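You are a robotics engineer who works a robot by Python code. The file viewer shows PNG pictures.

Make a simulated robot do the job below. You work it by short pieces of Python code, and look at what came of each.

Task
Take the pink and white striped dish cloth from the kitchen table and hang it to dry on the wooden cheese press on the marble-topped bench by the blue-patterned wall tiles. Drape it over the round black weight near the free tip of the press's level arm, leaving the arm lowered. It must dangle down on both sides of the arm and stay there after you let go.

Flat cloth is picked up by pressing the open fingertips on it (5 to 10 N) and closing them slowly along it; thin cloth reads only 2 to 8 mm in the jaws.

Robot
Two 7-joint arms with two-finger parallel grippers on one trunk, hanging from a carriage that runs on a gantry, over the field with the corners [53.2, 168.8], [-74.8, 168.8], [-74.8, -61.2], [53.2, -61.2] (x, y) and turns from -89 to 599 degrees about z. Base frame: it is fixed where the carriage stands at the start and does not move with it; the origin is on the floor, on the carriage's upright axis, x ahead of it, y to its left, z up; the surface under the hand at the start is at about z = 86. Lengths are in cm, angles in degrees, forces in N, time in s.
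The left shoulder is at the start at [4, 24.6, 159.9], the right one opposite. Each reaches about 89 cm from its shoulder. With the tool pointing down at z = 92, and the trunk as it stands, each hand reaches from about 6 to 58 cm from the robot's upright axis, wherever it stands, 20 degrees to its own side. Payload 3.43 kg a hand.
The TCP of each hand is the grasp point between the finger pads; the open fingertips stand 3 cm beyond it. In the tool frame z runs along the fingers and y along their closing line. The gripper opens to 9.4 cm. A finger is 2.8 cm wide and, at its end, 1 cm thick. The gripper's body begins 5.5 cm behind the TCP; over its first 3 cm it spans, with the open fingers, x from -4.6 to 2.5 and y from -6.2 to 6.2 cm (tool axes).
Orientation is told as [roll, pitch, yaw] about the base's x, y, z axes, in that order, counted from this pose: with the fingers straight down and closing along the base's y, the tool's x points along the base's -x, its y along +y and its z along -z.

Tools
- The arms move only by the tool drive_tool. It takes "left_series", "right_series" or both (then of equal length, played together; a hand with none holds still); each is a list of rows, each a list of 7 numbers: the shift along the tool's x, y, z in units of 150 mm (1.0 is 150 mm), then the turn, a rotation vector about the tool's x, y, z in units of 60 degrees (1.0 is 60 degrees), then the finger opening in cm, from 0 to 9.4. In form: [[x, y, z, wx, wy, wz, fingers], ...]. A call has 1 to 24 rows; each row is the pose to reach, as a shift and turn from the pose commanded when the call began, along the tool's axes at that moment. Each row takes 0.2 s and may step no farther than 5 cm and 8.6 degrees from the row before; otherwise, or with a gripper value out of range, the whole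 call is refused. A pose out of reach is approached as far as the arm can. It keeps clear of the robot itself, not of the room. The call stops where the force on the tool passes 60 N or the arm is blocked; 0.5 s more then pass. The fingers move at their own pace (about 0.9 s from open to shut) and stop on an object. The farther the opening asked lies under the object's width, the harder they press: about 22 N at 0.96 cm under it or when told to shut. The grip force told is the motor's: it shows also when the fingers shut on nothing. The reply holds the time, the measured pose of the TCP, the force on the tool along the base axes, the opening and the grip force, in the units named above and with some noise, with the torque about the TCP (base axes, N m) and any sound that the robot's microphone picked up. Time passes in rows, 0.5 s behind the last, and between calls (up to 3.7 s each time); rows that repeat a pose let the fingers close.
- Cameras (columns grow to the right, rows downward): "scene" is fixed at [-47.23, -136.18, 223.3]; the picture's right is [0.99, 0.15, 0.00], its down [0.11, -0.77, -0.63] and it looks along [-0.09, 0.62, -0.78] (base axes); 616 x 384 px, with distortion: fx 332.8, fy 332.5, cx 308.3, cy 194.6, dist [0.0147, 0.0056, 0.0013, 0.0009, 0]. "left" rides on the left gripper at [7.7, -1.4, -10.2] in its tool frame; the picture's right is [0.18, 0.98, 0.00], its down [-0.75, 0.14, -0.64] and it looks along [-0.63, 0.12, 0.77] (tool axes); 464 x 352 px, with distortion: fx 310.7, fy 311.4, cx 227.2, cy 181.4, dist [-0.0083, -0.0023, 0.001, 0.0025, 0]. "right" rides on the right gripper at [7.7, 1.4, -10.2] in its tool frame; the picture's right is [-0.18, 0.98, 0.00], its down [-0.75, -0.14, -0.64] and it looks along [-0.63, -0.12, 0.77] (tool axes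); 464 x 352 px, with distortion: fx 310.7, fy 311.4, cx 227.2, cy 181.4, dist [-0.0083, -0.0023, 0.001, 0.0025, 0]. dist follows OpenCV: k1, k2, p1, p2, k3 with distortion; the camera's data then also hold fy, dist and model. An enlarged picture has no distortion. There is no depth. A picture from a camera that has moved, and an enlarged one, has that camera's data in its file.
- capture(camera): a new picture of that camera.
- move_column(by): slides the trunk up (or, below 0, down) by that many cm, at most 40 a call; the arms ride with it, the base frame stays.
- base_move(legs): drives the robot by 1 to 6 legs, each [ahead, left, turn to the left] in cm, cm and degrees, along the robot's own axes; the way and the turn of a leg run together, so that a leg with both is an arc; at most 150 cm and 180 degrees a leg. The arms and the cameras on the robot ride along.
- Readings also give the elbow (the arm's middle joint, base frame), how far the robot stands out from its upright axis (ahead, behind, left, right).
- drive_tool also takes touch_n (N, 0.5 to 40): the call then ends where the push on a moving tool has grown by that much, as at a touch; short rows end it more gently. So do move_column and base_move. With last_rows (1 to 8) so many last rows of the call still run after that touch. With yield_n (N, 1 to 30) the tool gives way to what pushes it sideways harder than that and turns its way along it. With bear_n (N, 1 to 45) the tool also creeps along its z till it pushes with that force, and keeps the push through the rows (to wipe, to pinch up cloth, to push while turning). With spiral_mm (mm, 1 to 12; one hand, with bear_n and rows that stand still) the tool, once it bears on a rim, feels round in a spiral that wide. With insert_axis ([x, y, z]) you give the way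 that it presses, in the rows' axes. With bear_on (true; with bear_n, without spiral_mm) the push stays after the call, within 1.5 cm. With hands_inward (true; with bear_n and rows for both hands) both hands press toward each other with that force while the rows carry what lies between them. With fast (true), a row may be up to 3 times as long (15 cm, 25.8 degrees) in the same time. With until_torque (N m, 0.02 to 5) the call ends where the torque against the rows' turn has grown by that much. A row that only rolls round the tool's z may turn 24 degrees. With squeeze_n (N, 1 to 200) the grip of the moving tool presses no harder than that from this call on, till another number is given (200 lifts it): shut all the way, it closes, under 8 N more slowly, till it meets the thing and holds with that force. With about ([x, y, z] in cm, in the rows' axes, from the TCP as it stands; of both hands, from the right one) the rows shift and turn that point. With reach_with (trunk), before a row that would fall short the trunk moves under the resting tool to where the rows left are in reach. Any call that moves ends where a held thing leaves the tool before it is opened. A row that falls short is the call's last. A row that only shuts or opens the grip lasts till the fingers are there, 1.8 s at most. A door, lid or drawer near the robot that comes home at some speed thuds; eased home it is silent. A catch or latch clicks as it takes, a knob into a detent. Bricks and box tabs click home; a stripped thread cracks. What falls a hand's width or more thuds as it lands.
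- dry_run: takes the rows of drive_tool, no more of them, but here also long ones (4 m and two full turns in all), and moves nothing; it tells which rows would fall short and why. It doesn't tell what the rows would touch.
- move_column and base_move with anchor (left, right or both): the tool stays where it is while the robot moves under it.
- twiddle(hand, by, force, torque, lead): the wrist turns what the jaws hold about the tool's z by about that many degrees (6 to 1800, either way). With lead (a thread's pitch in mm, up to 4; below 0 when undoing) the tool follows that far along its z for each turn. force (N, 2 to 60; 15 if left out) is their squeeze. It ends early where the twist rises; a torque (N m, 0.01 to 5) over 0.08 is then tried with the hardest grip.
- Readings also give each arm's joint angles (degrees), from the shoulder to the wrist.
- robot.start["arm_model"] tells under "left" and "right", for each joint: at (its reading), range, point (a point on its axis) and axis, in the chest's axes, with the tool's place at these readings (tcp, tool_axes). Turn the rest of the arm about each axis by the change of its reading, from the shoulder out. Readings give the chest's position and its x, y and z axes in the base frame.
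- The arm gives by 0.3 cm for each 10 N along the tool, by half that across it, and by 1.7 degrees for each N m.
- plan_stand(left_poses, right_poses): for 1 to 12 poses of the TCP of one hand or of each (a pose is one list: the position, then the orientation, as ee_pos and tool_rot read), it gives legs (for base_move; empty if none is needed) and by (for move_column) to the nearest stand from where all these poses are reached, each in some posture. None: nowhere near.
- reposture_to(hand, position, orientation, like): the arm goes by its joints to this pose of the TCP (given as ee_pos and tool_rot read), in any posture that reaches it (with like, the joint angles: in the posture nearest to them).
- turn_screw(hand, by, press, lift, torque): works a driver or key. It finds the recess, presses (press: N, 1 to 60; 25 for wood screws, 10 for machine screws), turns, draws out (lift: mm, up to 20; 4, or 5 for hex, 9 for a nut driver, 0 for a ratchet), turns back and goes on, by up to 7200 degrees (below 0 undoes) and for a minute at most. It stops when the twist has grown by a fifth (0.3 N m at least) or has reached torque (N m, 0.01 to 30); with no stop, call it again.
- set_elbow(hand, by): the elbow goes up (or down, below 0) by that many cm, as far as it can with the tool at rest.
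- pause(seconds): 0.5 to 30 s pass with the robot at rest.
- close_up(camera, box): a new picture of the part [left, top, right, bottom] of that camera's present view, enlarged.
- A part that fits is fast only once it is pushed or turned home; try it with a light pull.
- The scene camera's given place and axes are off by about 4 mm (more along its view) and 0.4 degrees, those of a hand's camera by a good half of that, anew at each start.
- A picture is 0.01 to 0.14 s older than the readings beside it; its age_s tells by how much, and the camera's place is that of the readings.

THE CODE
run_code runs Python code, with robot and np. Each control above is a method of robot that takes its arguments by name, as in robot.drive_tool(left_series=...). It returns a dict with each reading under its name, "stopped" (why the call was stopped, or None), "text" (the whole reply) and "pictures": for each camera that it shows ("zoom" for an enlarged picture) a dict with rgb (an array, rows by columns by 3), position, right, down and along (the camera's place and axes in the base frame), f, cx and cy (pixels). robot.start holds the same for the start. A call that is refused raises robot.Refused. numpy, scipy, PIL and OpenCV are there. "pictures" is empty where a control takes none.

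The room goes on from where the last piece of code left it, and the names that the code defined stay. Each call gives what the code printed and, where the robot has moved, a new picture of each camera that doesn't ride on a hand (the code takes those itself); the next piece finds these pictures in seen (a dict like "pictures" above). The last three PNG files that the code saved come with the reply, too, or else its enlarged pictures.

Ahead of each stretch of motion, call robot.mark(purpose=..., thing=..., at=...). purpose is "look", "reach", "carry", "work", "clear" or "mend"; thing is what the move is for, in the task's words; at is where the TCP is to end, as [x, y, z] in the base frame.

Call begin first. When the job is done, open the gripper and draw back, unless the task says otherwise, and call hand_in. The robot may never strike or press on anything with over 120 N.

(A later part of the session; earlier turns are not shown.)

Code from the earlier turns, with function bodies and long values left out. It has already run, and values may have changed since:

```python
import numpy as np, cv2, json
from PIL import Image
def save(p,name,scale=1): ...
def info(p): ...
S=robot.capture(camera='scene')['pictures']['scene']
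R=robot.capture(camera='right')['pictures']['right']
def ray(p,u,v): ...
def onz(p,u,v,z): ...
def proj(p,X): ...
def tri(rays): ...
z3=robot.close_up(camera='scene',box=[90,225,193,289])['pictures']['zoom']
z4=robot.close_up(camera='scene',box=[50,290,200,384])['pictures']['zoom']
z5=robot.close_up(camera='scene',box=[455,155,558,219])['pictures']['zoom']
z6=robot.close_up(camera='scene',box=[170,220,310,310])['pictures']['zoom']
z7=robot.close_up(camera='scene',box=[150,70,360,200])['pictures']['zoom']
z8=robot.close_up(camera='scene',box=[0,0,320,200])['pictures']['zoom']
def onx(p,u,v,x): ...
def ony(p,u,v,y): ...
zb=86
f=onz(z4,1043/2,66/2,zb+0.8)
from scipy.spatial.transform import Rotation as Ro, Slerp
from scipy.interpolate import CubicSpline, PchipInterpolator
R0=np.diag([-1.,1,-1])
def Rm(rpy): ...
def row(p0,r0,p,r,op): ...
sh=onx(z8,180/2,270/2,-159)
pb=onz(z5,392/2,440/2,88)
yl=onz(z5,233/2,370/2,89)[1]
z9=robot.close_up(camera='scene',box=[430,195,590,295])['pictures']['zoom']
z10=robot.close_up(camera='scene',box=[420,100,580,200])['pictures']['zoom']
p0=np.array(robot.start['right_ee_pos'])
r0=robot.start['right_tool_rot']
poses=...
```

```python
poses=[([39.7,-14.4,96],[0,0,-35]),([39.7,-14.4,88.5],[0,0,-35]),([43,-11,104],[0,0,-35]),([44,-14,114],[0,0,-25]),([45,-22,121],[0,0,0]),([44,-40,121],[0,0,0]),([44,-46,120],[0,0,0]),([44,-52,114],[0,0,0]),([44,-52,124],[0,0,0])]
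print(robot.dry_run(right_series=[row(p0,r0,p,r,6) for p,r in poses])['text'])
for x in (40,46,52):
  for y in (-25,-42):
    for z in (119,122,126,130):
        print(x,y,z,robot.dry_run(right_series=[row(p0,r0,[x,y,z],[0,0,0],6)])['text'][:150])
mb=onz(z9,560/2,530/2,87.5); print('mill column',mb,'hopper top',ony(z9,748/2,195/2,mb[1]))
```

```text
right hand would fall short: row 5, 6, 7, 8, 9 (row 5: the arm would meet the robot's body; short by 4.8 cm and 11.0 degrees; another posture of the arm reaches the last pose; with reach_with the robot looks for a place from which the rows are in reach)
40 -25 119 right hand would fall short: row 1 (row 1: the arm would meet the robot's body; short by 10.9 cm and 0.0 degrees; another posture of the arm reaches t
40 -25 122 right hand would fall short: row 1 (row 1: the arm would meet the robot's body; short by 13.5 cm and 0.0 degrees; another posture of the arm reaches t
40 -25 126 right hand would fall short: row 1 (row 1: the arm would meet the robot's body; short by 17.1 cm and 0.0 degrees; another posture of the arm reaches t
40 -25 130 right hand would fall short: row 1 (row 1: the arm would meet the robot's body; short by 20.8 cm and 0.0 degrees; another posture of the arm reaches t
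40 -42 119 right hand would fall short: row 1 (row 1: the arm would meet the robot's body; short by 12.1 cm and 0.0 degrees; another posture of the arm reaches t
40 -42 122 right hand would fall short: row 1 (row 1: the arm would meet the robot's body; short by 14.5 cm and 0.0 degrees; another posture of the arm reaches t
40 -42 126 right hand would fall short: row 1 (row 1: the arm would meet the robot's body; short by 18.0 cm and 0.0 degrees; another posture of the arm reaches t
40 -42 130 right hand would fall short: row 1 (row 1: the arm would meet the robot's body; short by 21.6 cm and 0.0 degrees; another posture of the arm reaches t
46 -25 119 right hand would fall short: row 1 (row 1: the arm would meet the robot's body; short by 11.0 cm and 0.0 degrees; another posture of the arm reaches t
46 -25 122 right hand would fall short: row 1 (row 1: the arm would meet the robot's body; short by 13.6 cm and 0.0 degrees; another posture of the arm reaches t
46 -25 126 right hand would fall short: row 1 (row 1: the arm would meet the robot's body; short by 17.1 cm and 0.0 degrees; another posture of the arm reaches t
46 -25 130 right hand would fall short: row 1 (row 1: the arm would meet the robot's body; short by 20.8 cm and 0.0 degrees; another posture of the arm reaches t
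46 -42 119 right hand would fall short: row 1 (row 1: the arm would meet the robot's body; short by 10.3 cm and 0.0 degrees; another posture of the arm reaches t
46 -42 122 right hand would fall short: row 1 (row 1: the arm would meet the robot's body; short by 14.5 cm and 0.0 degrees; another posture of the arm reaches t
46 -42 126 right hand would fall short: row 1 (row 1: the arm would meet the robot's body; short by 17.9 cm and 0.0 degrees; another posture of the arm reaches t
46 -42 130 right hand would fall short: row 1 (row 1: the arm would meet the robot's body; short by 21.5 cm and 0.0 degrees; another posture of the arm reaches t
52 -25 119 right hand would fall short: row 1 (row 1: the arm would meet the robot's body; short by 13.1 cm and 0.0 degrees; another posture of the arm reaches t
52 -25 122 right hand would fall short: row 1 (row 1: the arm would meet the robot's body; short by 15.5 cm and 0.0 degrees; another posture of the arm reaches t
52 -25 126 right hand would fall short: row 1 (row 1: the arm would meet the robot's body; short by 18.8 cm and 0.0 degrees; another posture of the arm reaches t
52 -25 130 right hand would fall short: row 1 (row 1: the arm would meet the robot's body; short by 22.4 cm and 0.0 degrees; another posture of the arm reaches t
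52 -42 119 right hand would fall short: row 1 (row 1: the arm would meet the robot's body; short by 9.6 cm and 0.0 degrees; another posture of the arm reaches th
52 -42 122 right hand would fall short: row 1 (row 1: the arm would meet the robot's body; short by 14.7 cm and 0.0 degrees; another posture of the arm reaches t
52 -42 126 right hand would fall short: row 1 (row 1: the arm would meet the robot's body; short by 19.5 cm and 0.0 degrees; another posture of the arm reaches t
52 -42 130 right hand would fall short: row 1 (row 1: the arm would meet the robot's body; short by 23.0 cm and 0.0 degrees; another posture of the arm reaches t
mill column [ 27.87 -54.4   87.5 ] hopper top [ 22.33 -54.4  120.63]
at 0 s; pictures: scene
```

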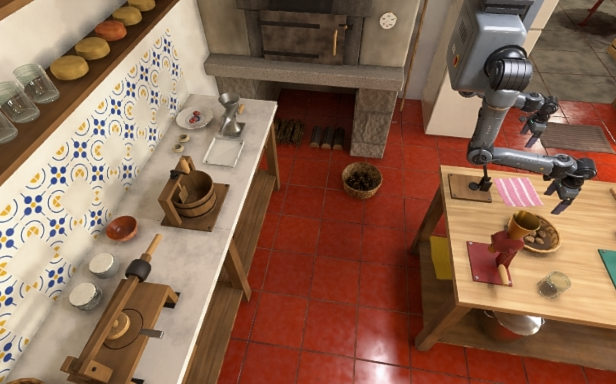

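```python
import re
def dr(poses,op=6,hand='right',P0=None,RR=None):
    P0=p0 if P0 is None else P0; RR=r0 if RR is None else RR
    return robot.dry_run(**{hand+'_series':[row(P0,RR,p,r,op) for p,r in poses]})['text']
for yaw in (-120,-90,-60,-35,35,60,90):
  for xy in ((44,-14),(48,-25),(44,-42)):
    for z in (121,127):
        t=dr([([43,-14,104],[0,0,yaw]),([*xy,z],[0,0,yaw])])
        print(yaw,xy,z,t[:130].replace('right hand would fall short','SHORT'))
```

```text
-120 (44, -14) 121 SHORT: row 2 (row 2: joint 6 at its end (1 is at the shoulder); short by 1.0 cm and 0.0 degrees; another pos
-120 (44, -14) 127 SHORT: row 2 (row 2: joint 6 at its end (1 is at the shoulder); short by 7.0 cm and 0.0 degrees; another pos
-120 (48, -25) 121 every row is in reach
-120 (48, -25) 127 SHORT: row 2 (row 2: joint 6 at its end (1 is at the shoulder); short by 7.5 cm and 0.0 degrees; another pos
-120 (44, -42) 121 SHORT: row 2 (row 2: joint 6 at its end (1 is at the shoulder); short by 0.7 cm and 0.0 degrees; another pos
-120 (44, -42) 127 SHORT: row 2 (row 2: joint 6 at its end (1 is at the shoulder); short by 10.9 cm and 0.0 degrees; another po
-90 (44, -14) 121 SHORT: row 2 (row 2: joint 6 at its end (1 is at the shoulder); short by 0.9 cm and 0.0 degrees; another pos
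-90 (44, -14) 127 SHORT: row 2 (row 2: joint 6 at its end (1 is at the shoulder); short by 7.0 cm and 0.0 degrees; another pos
-90 (48, -25) 121 SHORT: row 2 (row 2: joint 6 at its end (1 is at the shoulder); short by 0.6 cm and 0.0 degrees; another pos
-90 (48, -25) 127 SHORT: row 2 (row 2: joint 6 at its end (1 is at the shoulder); short by 7.6 cm and 0.0 degrees; another pos
-90 (44, -42) 121 SHORT: row 2 (row 2: joint 6 at its end (1 is at the shoulder); short by 0.8 cm and 0.0 degrees; another pos
-90 (44, -42) 127 SHORT: row 2 (row 2: joint 6 at its end (1 is at the shoulder); short by 11.2 cm and 0.0 degrees; another po
-60 (44, -14) 121 SHORT: row 2 (row 2: joint 6 at its end (1 is at the shoulder); short by 0.8 cm and 0.0 degrees; another pos
-60 (44, -14) 127 SHORT: row 2 (row 2: joint 6 at its end (1 is at the shoulder); short by 6.7 cm and 0.0 degrees; another pos
-60 (48, -25) 121 every row is in reach
-60 (48, -25) 127 SHORT: row 2 (row 2: joint 6 at its end (1 is at the shoulder); short by 7.2 cm and 0.0 degrees; another pos
-60 (44, -42) 121 SHORT: row 2 (row 2: joint 6 at its end (1 is at the shoulder); short by 0.7 cm and 0.0 degrees; another pos
-60 (44, -42) 127 SHORT: row 2 (row 2: joint 6 at its end (1 is at the shoulder); short by 10.9 cm and 0.0 degrees; another po
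-35 (44, -14) 121 SHORT: row 2 (row 2: joint 6 at its end (1 is at the shoulder); short by 0.8 cm and 0.0 degrees; another pos
-35 (44, -14) 127 SHORT: row 2 (row 2: joint 6 at its end (1 is at the shoulder); short by 6.7 cm and 0.0 degrees; another pos
-35 (48, -25) 121 every row is in reach
-35 (48, -25) 127 SHORT: row 2 (row 2: joint 6 at its end (1 is at the shoulder); short by 7.2 cm and 0.0 degrees; another pos
-35 (44, -42) 121 SHORT: row 2 (row 2: the arm would meet the robot's body; short by 3.6 cm and 0.0 degrees; another posture o
-35 (44, -42) 127 SHORT: row 2 (row 2: joint 6 at its end (1 is at the shoulder); short by 11.3 cm and 0.0 degrees; another po
35 (44, -14) 121 SHORT: row 2 (row 2: the arm would meet the robot's body; short by 8.3 cm and 0.0 degrees; another posture o
35 (44, -14) 127 SHORT: row 2 (row 2: the arm would meet the robot's body; short by 13.9 cm and 0.0 degrees; another posture 
35 (48, -25) 121 SHORT: row 2 (row 2: the arm would meet the robot's body; short by 1.7 cm and 0.0 degrees; another posture o
35 (48, -25) 127 SHORT: row 2 (row 2: the arm would meet the robot's body; short by 11.9 cm and 0.0 degrees; another posture 
35 (44, -42) 121 every row is in reach
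35 (44, -42) 127 SHORT: row 2 (row 2: joint 6 at its end (1 is at the shoulder); short by 10.7 cm and 0.0 degrees; another po
60 (44, -14) 121 SHORT: row 2 (row 2: joint 6 at its end (1 is at the shoulder); short by 0.9 cm and 0.0 degrees; another pos
60 (44, -14) 127 SHORT: row 2 (row 2: joint 6 at its end (1 is at the shoulder); short by 6.8 cm and 0.0 degrees; another pos
60 (48, -25) 121 every row is in reach
60 (48, -25) 127 SHORT: row 2 (row 2: joint 6 at its end (1 is at the shoulder); short by 7.2 cm and 0.0 degrees; another pos
60 (44, -42) 121 SHORT: row 2 (row 2: joint 6 at its end (1 is at the shoulder); short by 0.7 cm and 0.0 degrees; another pos
60 (44, -42) 127 SHORT: row 2 (row 2: joint 6 at its end (1 is at the shoulder); short by 10.9 cm and 0.0 degrees; another po
90 (44, -14) 121 SHORT: row 2 (row 2: joint 6 at its end (1 is at the shoulder); short by 0.9 cm and 0.0 degrees; another pos
90 (44, -14) 127 SHORT: row 2 (row 2: joint 6 at its end (1 is at the shoulder); short by 7.0 cm and 0.0 degrees; another pos
90 (48, -25) 121 SHORT: row 2 (row 2: joint 6 at its end (1 is at the shoulder); short by 0.6 cm and 0.0 degrees; another pos
90 (48, -25) 127 SHORT: row 2 (row 2: joint 6 at its end (1 is at the shoulder); short by 7.6 cm and 0.0 degrees; another pos
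90 (44, -42) 121 SHORT: row 2 (row 2: joint 6 at its end (1 is at the shoulder); short by 0.8 cm and 0.0 degrees; another pos
90 (44, -42) 127 SHORT: row 2 (row 2: joint 6 at its end (1 is at the shoulder); short by 11.2 cm and 0.0 degrees; another po
at 0 s; pictures: scene
```

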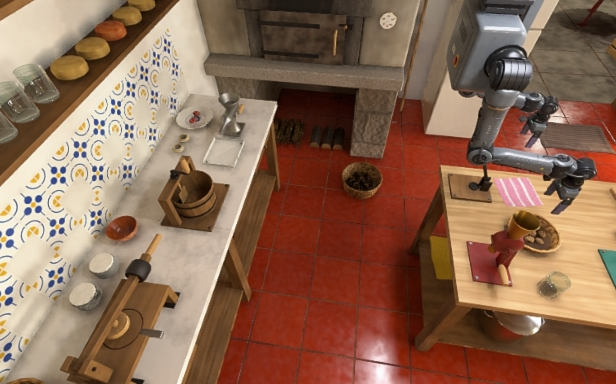

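```python
cmd={'p':np.array(p0,float),'r':list(r0),'op':9.4}
def make_rows(wps,n,ease=(True,True),start=None):
    st=start or cmd
    A=Rm(st['r'])
    Q=[np.r_[st['p'],0,0,0,st['op']]]
    for p,r,op in wps:
        Q.append(np.r_[p,Ro.from_matrix(A.T@Rm(r)).as_rotvec(degrees=True),op])
    Q=np.array(Q,float)
    d=np.sqrt((np.diff(Q[:,:3],axis=0)**2).sum(1)+(0.3*np.diff(Q[:,3:6],axis=0)).__pow__(2).sum(1)+(0.3*np.diff(Q[:,6]))**2)+1e-6
    s=np.r_[0,np.cumsum(d)]/d.sum()
    f=PchipInterpolator(s,Q)
    tt=np.linspace(0,1,401); v=np.ones_like(tt)
    if ease[0]: v=np.minimum(v,np.sin(np.clip(tt/0.25,0,1)*np.pi/2))
    if ease[1]: v=np.minimum(v,np.sin(np.clip((1-tt)/0.3,0,1)*np.pi/2))
    u=np.cumsum(v); u=(u-u[0])/(u[-1]-u[0])
    q=f(np.interp(np.arange(1,n+1)/n,tt,u))
    rows=[[float(x) for x in np.r_[A.T@(k[:3]-st['p'])/15,k[3:6]/60,np.clip(k[6],0,9.4)]] for k in q]
    a=np.vstack([np.zeros(7),rows]); dd=np.diff(a,axis=0)
    print('max step %.1f cm %.1f deg'%(np.linalg.norm(dd[:,:3],axis=1).max()*15,np.linalg.norm(dd[:,3:6],axis=1).max()*60))
    return rows
def show(r):
    print({k:v for k,v in r.items() if k.startswith('right') or k in('stopped','t','robot x, y, heading','chest position')})
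def go(wps,n,ease=(True,True),**kw):
    rows=make_rows(wps,n,ease)
    t=robot.dry_run(right_series=rows)['text']
    if 'every row' not in t: raise RuntimeError(t)
    r=robot.drive_tool(right_series=rows,**kw)
    if r['stopped']: cmd.update(p=np.array(r['right_ee_pos'],float),r=list(r['right_tool_rot']),op=wps[-1][2])
    else: cmd.update(p=np.array(wps[-1][0],float),r=list(wps[-1][1]),op=wps[-1][2])
    show(r); return r
robot.mark(purpose='reach',thing='pink and white striped dish cloth',at=[39.6,-14.2,89.2])
r=go([([40.6,-19.5,102.5],[0,0,-25],7.0),([39.6,-14.2,94],[0,0,-35.5],6.0)],10)
R1=robot.capture(camera='right')['pictures']['right']; save(R1,'R.png',2)
zz=robot.close_up(camera='scene',box=[440,140,600,240])['pictures']['zoom']; save(zz,'z.png',2)
```

```text
max step 3.2 cm 5.4 deg
{'stopped': None, 't': 2.4, 'right_ee_pos': [39.5, -14.06, 93.96], 'right_tool_rot': [0.0, 0.2, -35.4], 'right_wrist_force': [0.5, 0.2, -0.1], 'right_torque': [0.0, -0.01, -0.03], 'right_opening': 6.01, 'right_gripper_force': 0.1, 'right_joint angles': [-0.4, -6.0, -13.1, 72.7, 19.9, -72.8, 29.5], 'right_elbow': [6.96, -20.35, 126.24], "right joints allow a turn about the tool's z of": [20.0, -360.0], 'robot x, y, heading': [-0.38, 0.03, -0.2], 'chest position': [-0.12, 0.04, 159.79]}
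at 2 s; pictures: scene, R.png, z.png
```

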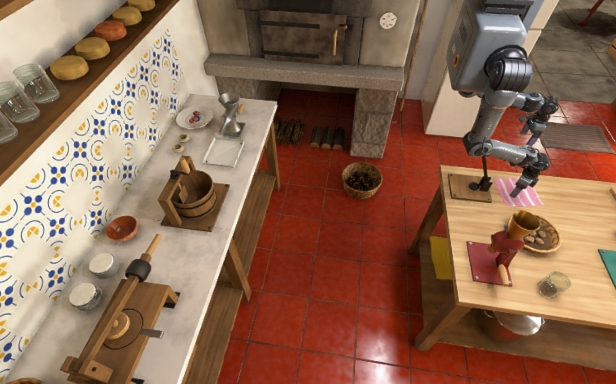

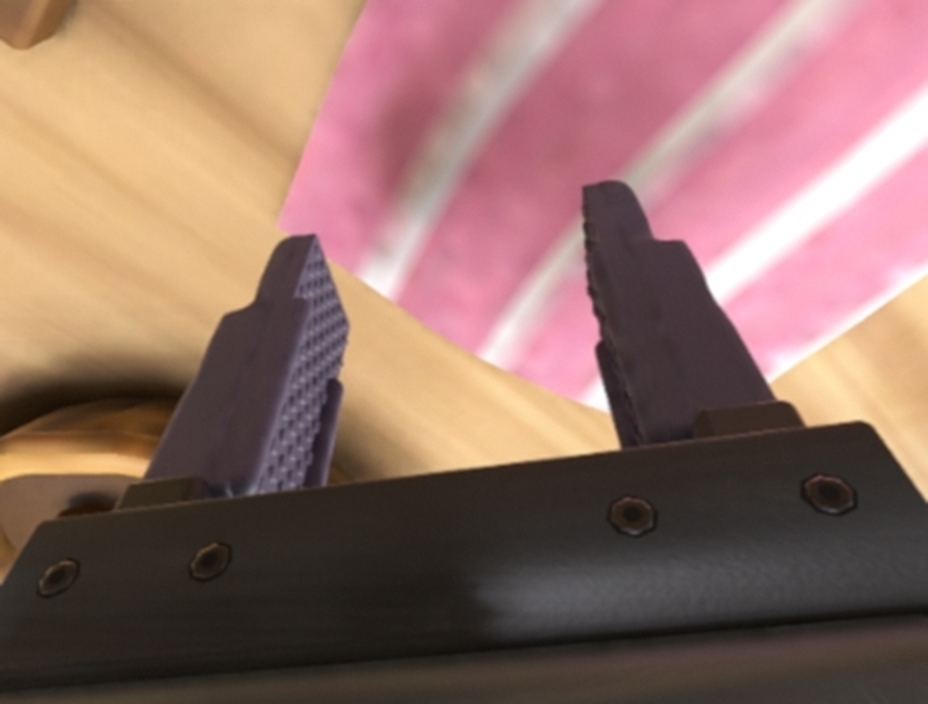

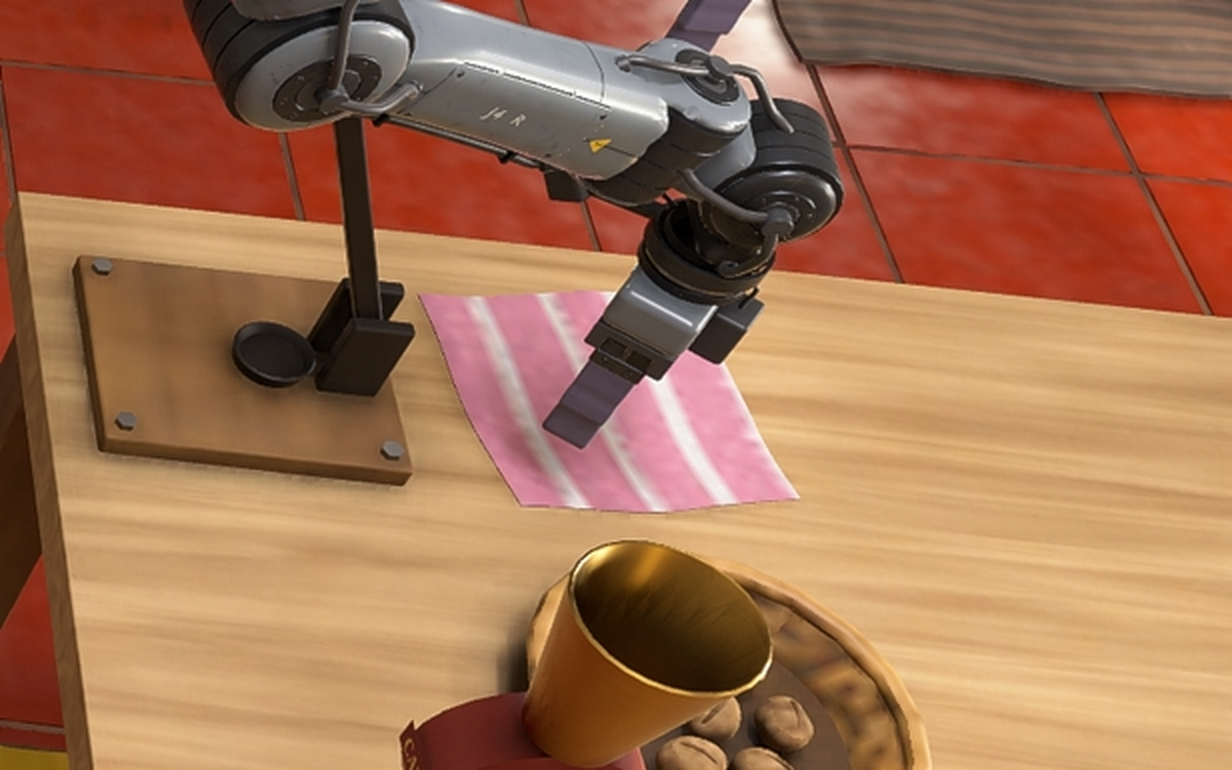

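```python
for z in (85.5,86,86.5): print(z,onz(R1,277/2,228/2,z))
# stripe end seen from both right-camera poses
print(tri([ray(R1,590/2,403/2),ray(R,768/2,133/2)]),tri([ray(R1,488/2,362/2),ray(R,752/2,48/2)]))
def overlay(p,polys,name,scale=2):
    im=cv2.resize(np.asarray(p['rgb']).astype(np.uint8),None,fx=scale,fy=scale,interpolation=cv2.INTER_CUBIC).copy()
    for P in polys:
        uv=((proj(p,P)+0.5)*scale-0.5).round().astype(np.int32)
        if len(uv)==1: cv2.circle(im,tuple(int(v) for v in uv[0]),4,(0,255,0),1)
        else: cv2.polylines(im,[uv],True,(0,255,0),1)
    Image.fromarray(im).save(name)
A=Rm([0,0,-35.5]); c=np.array([39.6,-14.2,86.1])
overlay(R1,[[c+A@np.array([x,s*y,0]) for x,y in((-1.4,3),(1.4,3),(1.4,4),(-1.4,4))] for s in(1,-1)],'o.png')
```

```text
85.5 [ 36.7  -19.65  85.5 ]
86 [ 36.63 -19.35  86.  ]
86.5 [ 36.56 -19.05  86.5 ]
(array([ 49.74, -16.87,  86.6 ]), [0.02, 0.02]) (array([ 45.29, -18.19,  86.62]), [0.05, 0.05])
at 2 s; pictures: o.png
```

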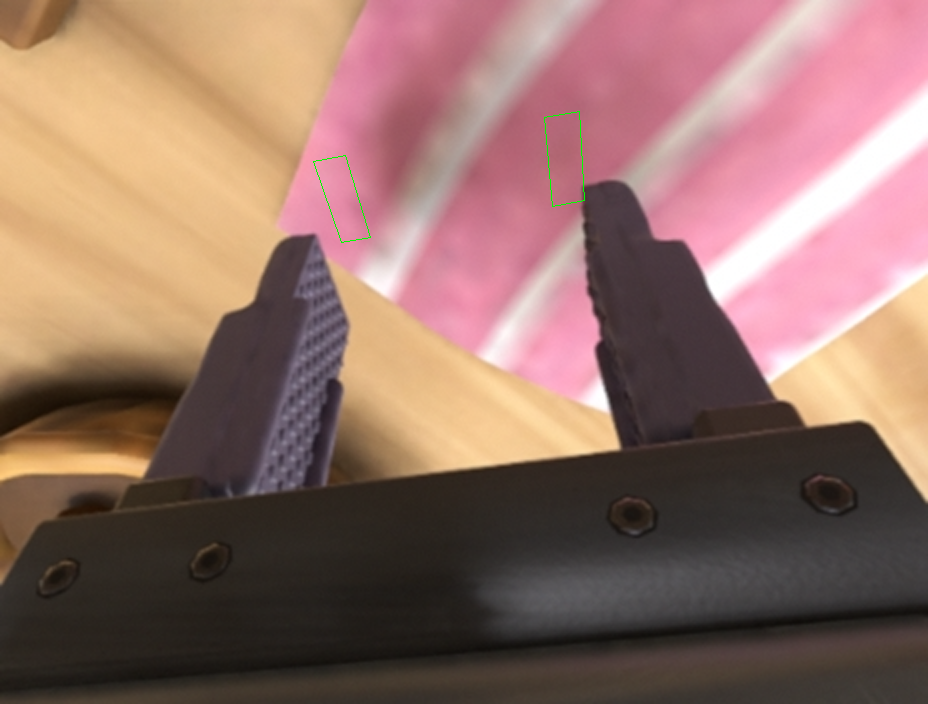

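```python
robot.mark(purpose='reach',thing='pink and white striped dish cloth',at=[39.8,-14.7,89.3])
r=go([([39.8,-14.7,91],[0,0,-35.5],6.0),([39.8,-14.7,88.5],[0,0,-35.5],6.0)],12,ease=(False,True),touch_n=3)
print(r['text'])
if r['stopped']:
    robot.mark(purpose='work',thing='pink and white striped dish cloth',at=[39.8,-14.7,float(r['right_ee_pos'][2])])
    rows=[[0,0,0,0,0,0,float(o)] for o in [6.0]+list(np.linspace(5.6,0,13))+[0,0]]
    r=robot.drive_tool(right_series=rows,bear_n=7); print(r['text'])
    cmd.update(p=np.array(r['right_ee_pos'],float),r=list(r['right_tool_rot']),op=0)
R2=robot.capture(camera='right')['pictures']['right']; save(R2,'R.png',2)
zz=robot.close_up(camera='scene',box=[455,155,558,219])['pictures']['zoom']; save(zz,'z.png',2)
```

```text
max step 0.5 cm 0.0 deg
{'stopped': "stopped in row 11 (right hand): the force on the tool changed by as much as was asked; the commanded pose now lies on the row's line, as far along as the tool got", 't': 5.3, 'right_ee_pos': [39.75, -14.49, 89.3], 'right_tool_rot': [0.0, 0.0, -35.3], 'right_wrist_force': [0.1, 1.1, 1.8], 'right_torque': [-0.03, 0.02, 0.0], 'right_opening': 6.0, 'right_gripper_force': 0.0, 'right_joint angles': [3.6, -7.8, -8.5, 59.6, 16.0, -63.5, 30.0], 'right_elbow': [9.1, -19.45, 126.67], "right joints allow a turn about the tool's z of": [10.0, -360.0], 'robot x, y, heading': [-0.38, 0.03, -0.2], 'chest position': [-0.12, 0.03, 159.79]}
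t: 5.3
left_ee_pos: [44.54, 12.67, 106.34]
left_tool_rot: [0.0, 0.0, 0.0]
left_wrist_force: [0.3, -0.1, 0.3]
left_torque: [-0.01, 0.03, 0.01]
left_opening: 9.4
left_gripper_force: 0.0
left_joint angles: [4.9, -1.3, -17.2, 88.1, 3.1, -93.2, 14.1]
left_elbow: [9.84, 22.59, 126.47]
right_ee_pos: [39.75, -14.49, 89.3]
right_tool_rot: [0.0, 0.0, -35.3]
right_wrist_force: [0.1, 1.1, 1.8]
right_torque: [-0.03, 0.02, 0.0]
right_opening: 6.0
right_gripper_force: 0.0
right_joint angles: [3.6, -7.8, -8.5, 59.6, 16.0, -63.5, 30.0]
right_elbow: [9.1, -19.45, 126.67]
right joints allow a turn about the tool's z of: [10.0, -360.0]
trunk travel left (down, up): [-75.2, 2.9]
robot x, y, heading: [-0.38, 0.03, -0.2]
stands out: [49.3, 9.4, 30.5, 31.1]
chest position: [-0.12, 0.03, 159.79]
chest axes: [[1.0, 0.0, 0.0], [0.0, 1.0, 0.0], [0.0, 0.0, 1.0]]
stopped in row 11 (right hand): the force on the tool changed by as much as was asked; the commanded pose now lies on the row's line, as far along as the tool got
t: 14.8
left_ee_pos: [44.56, 12.65, 106.35]
left_tool_rot: [0.0, 0.0, 0.0]
left_wrist_force: [-0.1, -0.1, -0.8]
left_mean force: [-0.03, -0.03, -0.01]
left_torque: [0.0, 0.01, -0.01]
left_opening: 9.4
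left_gripper_force: 0.1
left_joint angles: [4.9, -1.3, -17.2, 88.1, 3.1, -93.2, 14.1]
left_elbow: [9.84, 22.59, 126.47]
right_ee_pos: [39.84, -14.6, 89.13]
right_tool_rot: [0.0, 0.0, -35.6]
right_wrist_force: [-1.6, 0.0, 7.8]
right_mean force: [-0.81, -0.67, 6.9]
right_torque: [-0.06, 0.03, -0.02]
right_opening: 0.61
right_gripper_force: 2.8
right_joint angles: [4.0, -7.9, -8.4, 59.1, 16.2, -63.4, 30.1]
right_elbow: [9.29, -19.34, 126.72]
right joints allow a turn about the tool's z of: [10.0, -360.0]
trunk travel left (down, up): [-75.2, 2.9]
robot x, y, heading: [-0.38, 0.03, -0.2]
stands out: [49.3, 9.4, 30.5, 31.1]
chest position: [-0.11, 0.02, 159.8]
chest axes: [[1.0, 0.0, 0.0002], [0.0, 1.0, -0.0002], [-0.0002, 0.0002, 1.0]]
at 15 s; pictures: scene, R.png, z.png
```

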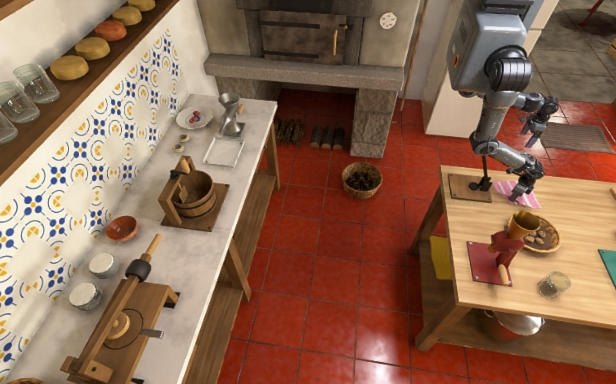

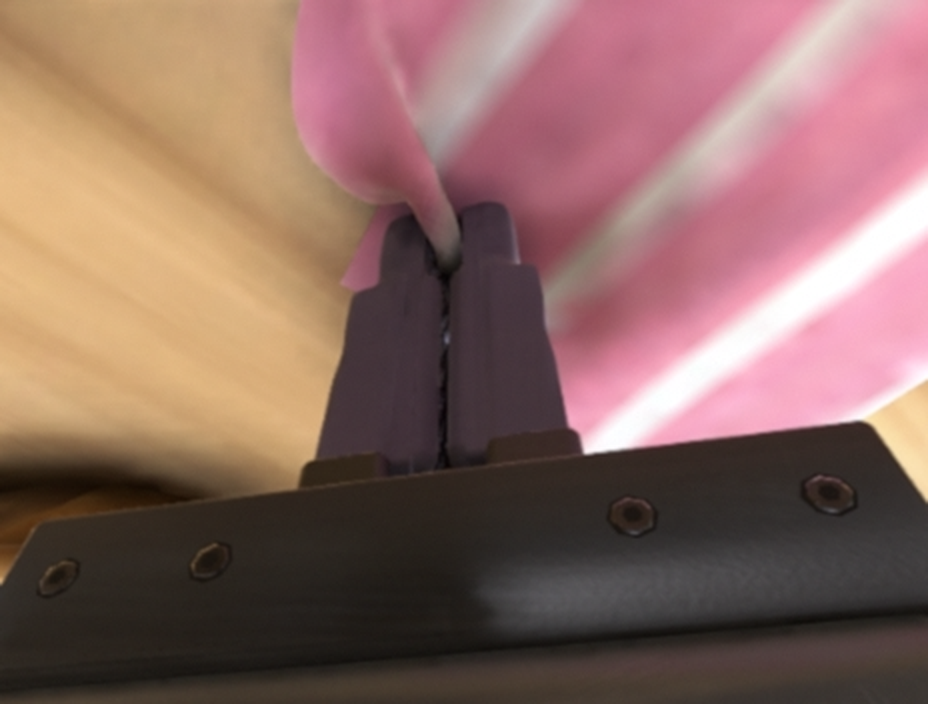

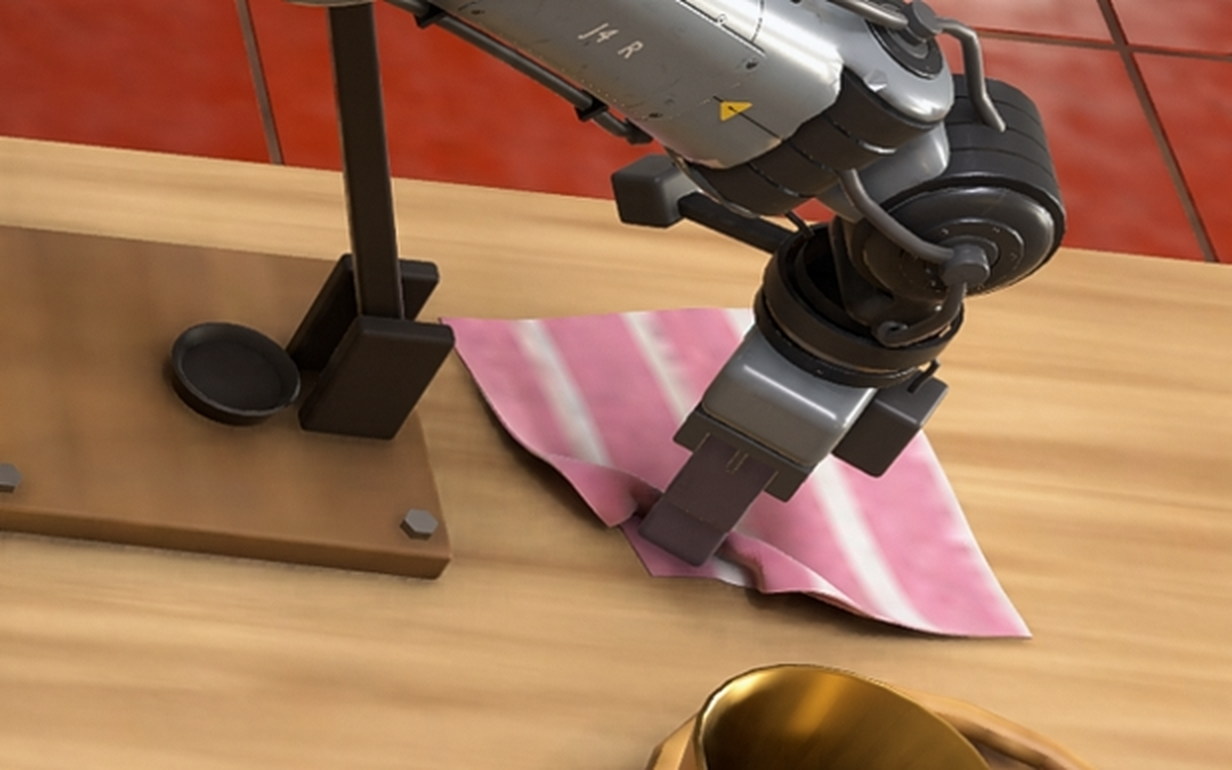

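```python
c=robot.capture(camera='right'); print(c['text'])
P0=cmd['p']; RR=cmd['r']
lift=[([41.5,-12.5,99],[0,0,-35.5]),([43,-14,109],[0,-3,-30]),([44,-24,116],[0,-12,0])]
print(dr(lift,0,P0=P0,RR=RR))
for ah,y0 in ((27,-51),(27,-55),(30,-52)):
    later=[([38,-42,118],[-8,-10,0]),([ah,y0,120],[-15,0,-2]),([ah,y0-10,119],[-10,0,-2]),([ah,y0-16,114],[0,0,-2]),([ah,y0-17,124],[-12,0,-2]),([ah-3,y0,126],[-25,0,-2])]
    print(ah,y0,dr(lift+later,0,P0=P0,RR=RR))
print(robot.plan_stand(right_poses=[[-108,-89,119,0,15,-90],[-124,-89,114,0,0,-90]]))
```

```text
taken
every row is in reach
27 -51 every row is in reach
27 -55 every row is in reach
30 -52 right hand would fall short: row 9 (row 9: joint 5 at its end (1 is at the shoulder); short by 1.7 cm and 1.0 degrees; another posture of the arm reaches the last pose; with reach_with the robot looks for a place from which the rows are in reach)
{'stopped': None, 'text': 'legs: [[-74.53, -52.5, 0.0]]\nby: -20.0', 'legs': [[-74.53, -52.5, 0.0]], 'by': -20.0, 'pictures': {}}
at 15 s; pictures: scene
```

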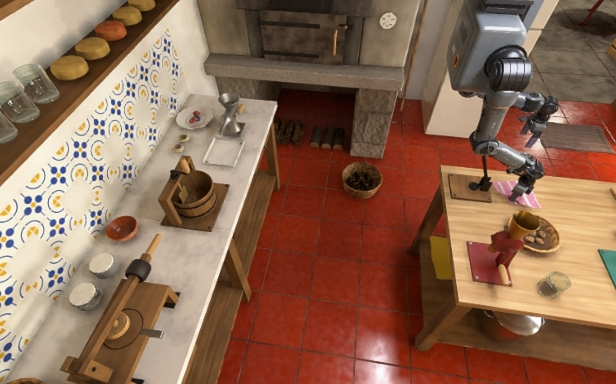

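```python
robot.mark(purpose='carry',thing='pink and white striped dish cloth',at=[44,-24,116])
r=go([([40.2,-14.1,93],[0,0,-35.5],0),([41.8,-12.3,101],[0,0,-35.5],0),([43,-14,110],[0,-3,-29],0),([44,-24,116],[0,-12,0],0)],20)
R3=robot.capture(camera='right')['pictures']['right']; save(R3,'R.png',2)
zz=robot.close_up(camera='scene',box=[480,130,616,225])['pictures']['zoom']; save(zz,'z.png',2)
```

```text
max step 2.5 cm 4.9 deg
{'stopped': None, 't': 19.3, 'right_ee_pos': [43.86, -23.85, 115.64], 'right_tool_rot': [-0.1, -12.1, 0.4], 'right_wrist_force': [-0.1, 0.4, -1.1], 'right_torque': [-0.02, -0.02, -0.02], 'right_opening': 0.23, 'right_gripper_force': 22.2, 'right_joint angles': [-3.8, 3.1, -5.7, 112.5, 13.1, -96.6, -7.0], 'right_elbow': [4.41, -26.42, 125.74], "right joints allow a turn about the tool's z of": [220.0, -170.0], 'robot x, y, heading': [-0.38, 0.03, -0.2], 'chest position': [-0.12, 0.03, 159.79]}
at 20 s; pictures: scene, R.png, z.png
```

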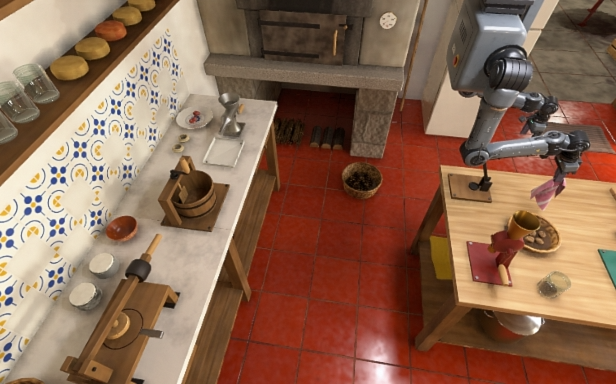

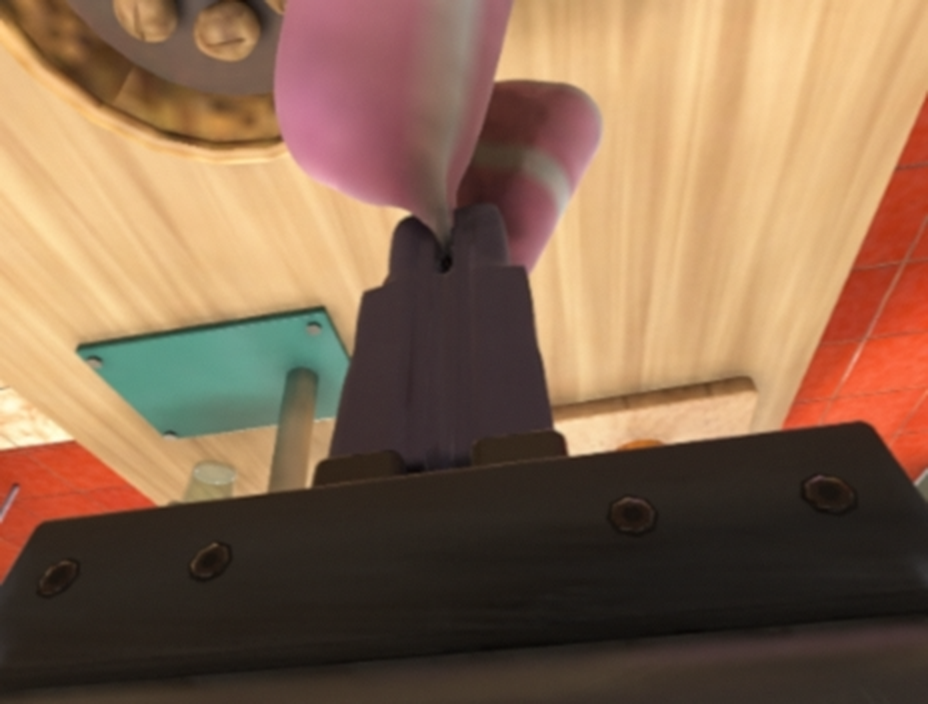

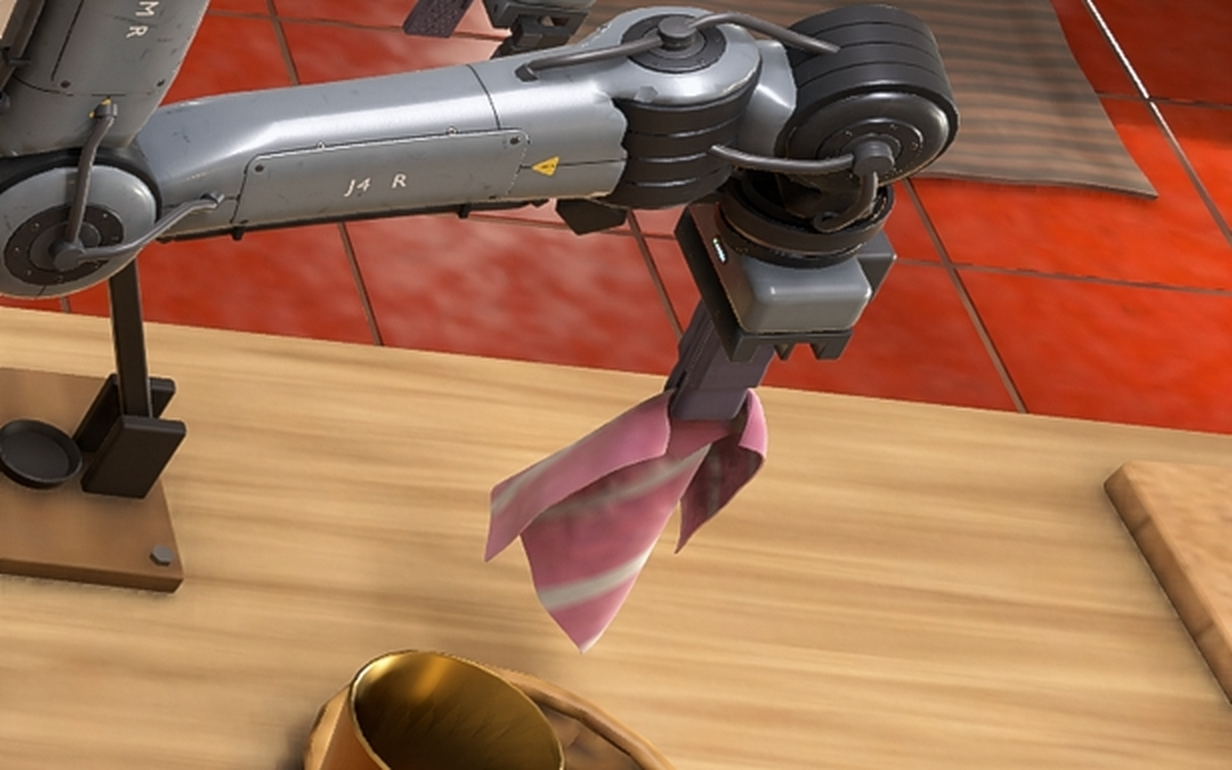

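```python
print('tail tip',[ony(zz,583/2,652/2,y) for y in(-24,-22,-20)])
robot.mark(purpose='carry',thing='pink and white striped dish cloth',at=[-77,-103,116])
r=robot.base_move(legs=[[-38,0,0],[-12,-18,-28]]); show(r)
def twist(a,l,t):
    th=np.radians(t); s=np.sin(th)/th; c=(1-np.cos(th))/th
    return np.array([[s,-c],[c,s]])@[a,l]
print('if arc',twist(-12,-18,-28)+[-38.4,0],'if straight',[-50.4,-18])
```

```text
tail tip [array([ 51.09, -24.  ,  91.42]), array([ 52.84, -22.  ,  89.07]), array([ 54.59, -20.  ,  86.71])]
{'stopped': 'stopped in leg 1: the robot was blocked (base on something outside, behind, 1.90 m up); the commanded pose is now the measured one', 't': 27.6, 'right_ee_pos': [12.03, -23.94, 115.75], 'right_tool_rot': [-0.1, -12.0, 0.4], 'right_wrist_force': [-0.4, -0.3, 0.3], 'right_torque': [0.02, 0.01, -0.05], 'right_opening': 0.23, 'right_gripper_force': 21.9, 'right_joint angles': [-3.8, 3.1, -5.7, 112.5, 13.2, -96.6, -7.0], 'right_elbow': [-27.04, -26.2, 125.97], 'robot x, y, heading': [-31.67, -0.24, -0.0], 'chest position': [-31.82, -0.09, 159.8]}
if arc [-54.24 -14.42] if straight [-50.4, -18]
at 28 s; pictures: scene
```

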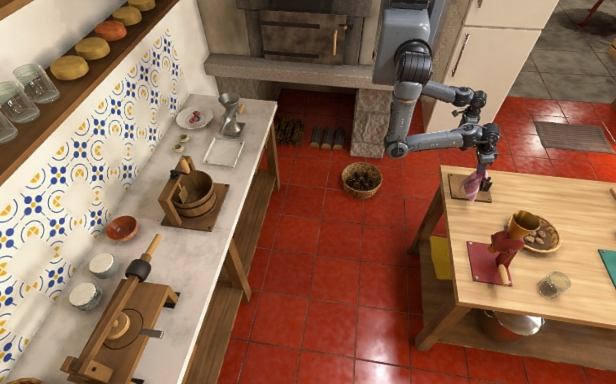

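```python
print(r['text'])
last=r
def fk(hand,q,rd):
    m=robot.start['arm_model'][hand]
    pts=[np.array(p,float) for p in m['point']]+[np.array(m['tcp'],float)]
    ax=[np.array(a,float) for a in m['axis']]; T=np.array(m['tool_axes'],float).T
    for i in range(7):
        Rr=Ro.from_rotvec(ax[i]/np.linalg.norm(ax[i])*np.radians(q[i]-m['at'][i])).as_matrix()
        for j in range(i+1,8): pts[j]=pts[i]+Rr@(pts[j]-pts[i])
        for j in range(i+1,7): ax[j]=Rr@ax[j]
        T=Rr@T
    C=np.array(rd['chest axes'],float).T; c=np.array(rd['chest position'],float)
    return [c+C@p for p in pts], C@T
def rpy(T): return Ro.from_matrix(T@R0).as_euler('xyz',degrees=True)
def camfrom(p,T,hand='left'):
    s=1 if hand=='left' else -1
    return dict(position=p+T@np.array([7.7,-1.4*s,-10.2]),right=T@np.array([0.1836*s,0.983,0]),down=T@np.array([-0.7525,0.1407*s,-0.6434]),along=T@np.array([-0.6324,0.1179*s,0.7656]),f=310.7,cx=227.2,cy=181.4)
pts,T=fk('right',r['right_joint angles'],r); print(pts[-1],rpy(T))
tg=[[-48,0,190],[-48,0,240],[-50,-30,190],[-55,-60,195],[-55,-60,240],[-30,-60,200],[-48,30,190]]
for q in ([4.9,-1.3,-17.2,100,3.1,100,14.1],[4.9,-1.3,-17.2,105,3.1,100,50],[4.9,-1.3,-17.2,105,3.1,100,-25],[4.9,-1.3,-5,105,25,100,0],[4.9,-1.3,-5,100,30,105,-10]):
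    pts,T=fk('left',q,r); print(q,pts[-1],rpy(T)); print(proj(camfrom(pts[-1],T),tg).round().tolist())
zt=robot.close_up(camera='scene',box=[220,0,460,150])['pictures']['zoom']; save(zt,'z.png',2)
zz=robot.close_up(camera='scene',box=[420,130,548,210])['pictures']['zoom']; save(zz,'z2.png',2)
```

```text
t: 27.6
left_ee_pos: [12.73, 12.61, 106.25]
left_tool_rot: [0.0, 0.0, 0.1]
left_wrist_force: [0.4, -1.1, -0.9]
left_torque: [0.01, -0.03, 0.02]
left_opening: 9.4
left_gripper_force: 0.1
left_joint angles: [4.9, -1.3, -17.2, 88.1, 3.1, -93.2, 14.1]
left_elbow: [-21.96, 22.76, 126.34]
right_ee_pos: [12.03, -23.94, 115.75]
right_tool_rot: [-0.1, -12.0, 0.4]
right_wrist_force: [-0.4, -0.3, 0.3]
right_torque: [0.02, 0.01, -0.05]
right_opening: 0.23
right_gripper_force: 21.9
right_joint angles: [-3.8, 3.1, -5.7, 112.5, 13.2, -96.6, -7.0]
right_elbow: [-27.04, -26.2, 125.97]
trunk travel left (down, up): [-75.2, 2.9]
robot x, y, heading: [-31.67, -0.24, -0.0]
stands out: [49.3, 9.4, 30.5, 31.5]
chest position: [-31.82, -0.09, 159.8]
chest axes: [[1.0, 0.001, 0.0], [-0.001, 1.0, 0.0], [0.0, 0.0, 1.0]]
stops so far: 1
stopped in leg 1: the robot was blocked (base on something outside, behind, 1.90 m up); the commanded pose is now the measured one
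[ 12.05 -23.93 115.69] [  0.05 -12.03   0.28]
[4.9, -1.3, -17.2, 100, 3.1, 100, 14.1] [  4.48  14.83 149.91] [174.14  24.4  150.57]
[[51.0, 47.0], [127.0, -78.0], [-145.0, -54.0], [-405.0, -207.0], [-166.0, -280.0], [-629.0, -595.0], [178.0, 118.0]]
[4.9, -1.3, -17.2, 105, 3.1, 100, 50] [  2.41  15.46 152.22] [156.64  19.46 111.89]
[[13.0, -138.0], [183.0, -192.0], [-291.0, -635.0], [-1639.0, -2984.0], [-110.0, -1055.0], [8556.0, 25458.0], [123.0, 52.0]]
[4.9, -1.3, -17.2, 105, 3.1, 100, -25] [  2.41  15.46 152.22] [-165.42   26.57 -165.59]
[[132.0, 114.0], [127.0, -33.0], [2.0, 133.0], [-111.0, 138.0], [-74.0, 5.0], [-246.0, 43.0], [259.0, 102.0]]
[4.9, -1.3, -5, 105, 25, 100, 0] [  3.38  23.58 152.01] [-169.73   27.51 -156.53]
[[156.0, 119.0], [158.0, -22.0], [51.0, 140.0], [-27.0, 147.0], [1.0, 32.0], [-122.0, 79.0], [278.0, 100.0]]
[4.9, -1.3, -5, 100, 30, 105, -10] [  4.04  23.02 148.98] [-165.92   25.29 -140.64]
[[205.0, 118.0], [187.0, -13.0], [118.0, 155.0], [60.0, 173.0], [67.0, 72.0], [-15.0, 129.0], [320.0, 74.0]]
at 29 s; pictures: z.png, z2.png
```

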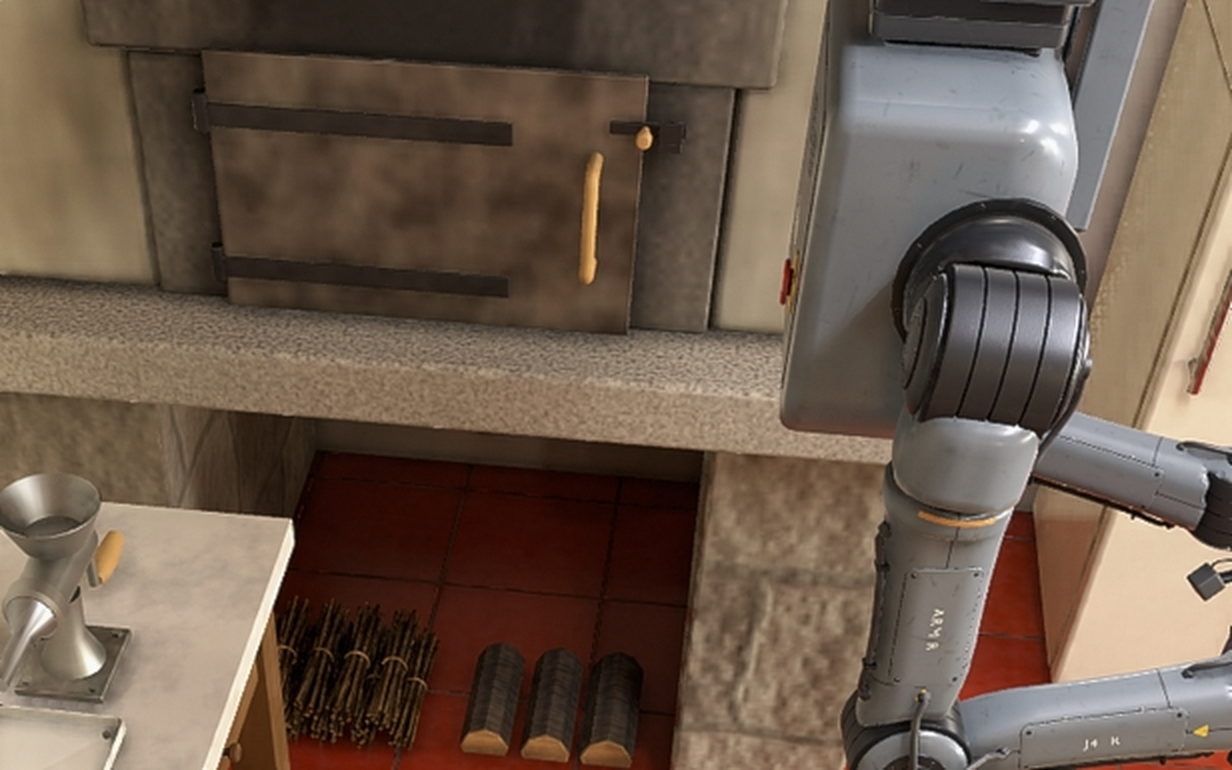

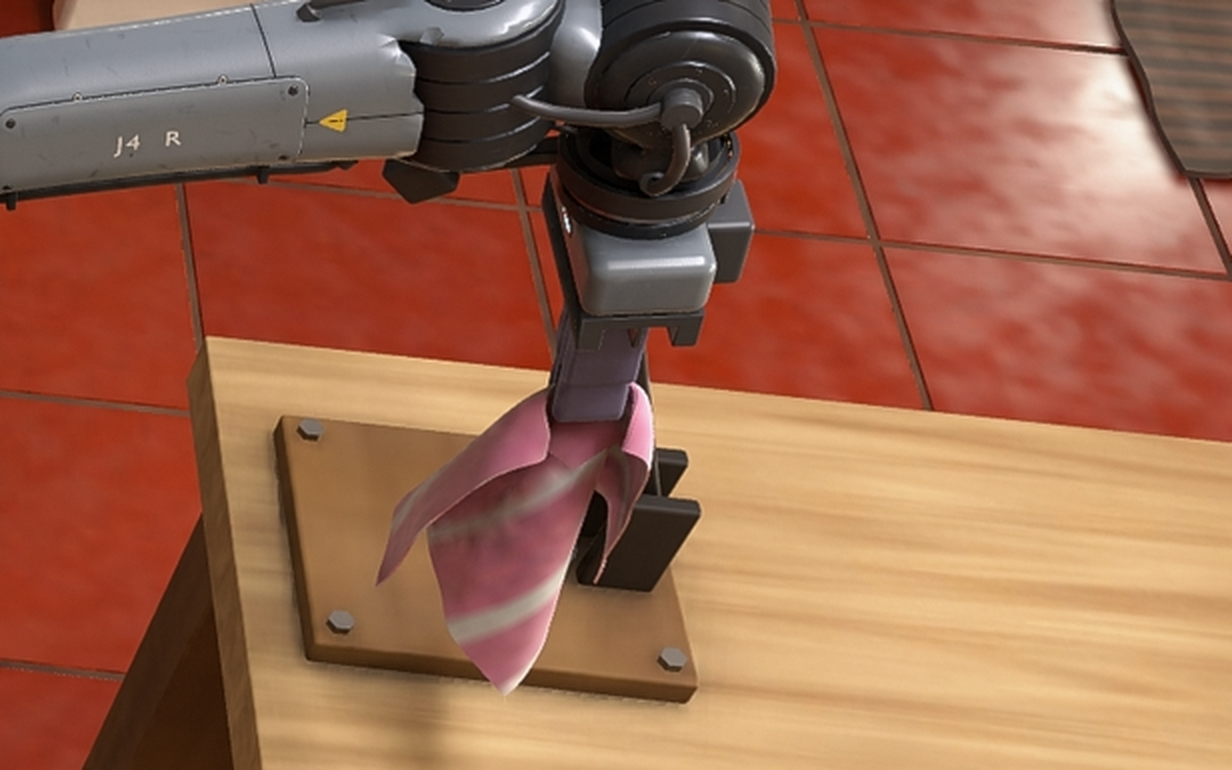

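```python
q=[2,-1.3,-8,100,36,100,-14]
pts,T=fk('left',q,last); print(pts[-1],rpy(T)); print(proj(camfrom(pts[-1],T),tg).round().tolist())
robot.mark(purpose='look',thing='overhead obstacle on the way to the cheese press',at=[float(v) for v in pts[-1]])
try:
    r=robot.reposture_to(hand='left',position=[float(v) for v in pts[-1]],orientation=[float(v) for v in rpy(T)],like=q)
    print(r['text']); last=r
    U1=robot.capture(camera='left')['pictures']['left']; save(U1,'L.png',2.5); print(info(U1))
except robot.Refused as e: print('refused',e)
```

```text
[  4.55  22.47 147.98] [-167.16   16.5  -135.3 ]
[[230.0, 152.0], [207.0, 39.0], [151.0, 195.0], [97.0, 218.0], [103.0, 125.0], [32.0, 181.0], [340.0, 99.0]]
t: 33.8
left_ee_pos: [4.56, 22.46, 148.06]
left_tool_rot: [-167.4, 16.6, -135.5]
left_wrist_force: [-0.4, 0.2, -0.1]
left_torque: [0.01, 0.02, 0.01]
left_opening: 9.4
left_gripper_force: 0.0
left_joint angles: [2.1, -1.6, -8.2, 99.7, 37.6, 100.2, -12.3]
left_elbow: [-23.61, 23.42, 126.28]
right_ee_pos: [12.02, -23.95, 115.75]
right_tool_rot: [-0.1, -12.0, 0.4]
right_wrist_force: [0.4, 0.8, -0.1]
right_torque: [0.02, 0.01, -0.01]
right_opening: 0.23
right_gripper_force: 22.3
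right_joint angles: [-3.8, 3.1, -5.7, 112.5, 13.2, -96.5, -7.0]
right_elbow: [-27.04, -26.2, 125.97]
trunk travel left (down, up): [-75.2, 2.9]
robot x, y, heading: [-31.67, -0.24, -0.0]
stands out: [49.3, 9.4, 30.5, 31.5]
chest position: [-31.83, -0.1, 159.82]
chest axes: [[1.0, 0.001, -0.0001], [-0.001, 1.0, 0.0], [0.0001, 0.0, 1.0]]
stops so far: 1
{'position': array([ 14.27,  26.79, 140.93]), 'right': array([-0.5 ,  0.85, -0.15]), 'down': array([-0.38, -0.38, -0.84]), 'along': array([-0.78, -0.37,  0.51]), 'f': 310.7, 'cx': 227.2, 'cy': 181.4, 'fy': 311.4, 'dist': array([-0.01, -0.  ,  0.  ,  0.  ,  0.  ]), 'model': 'radial', 'age_s': 0.021}
at 34 s; pictures: scene, L.png
```

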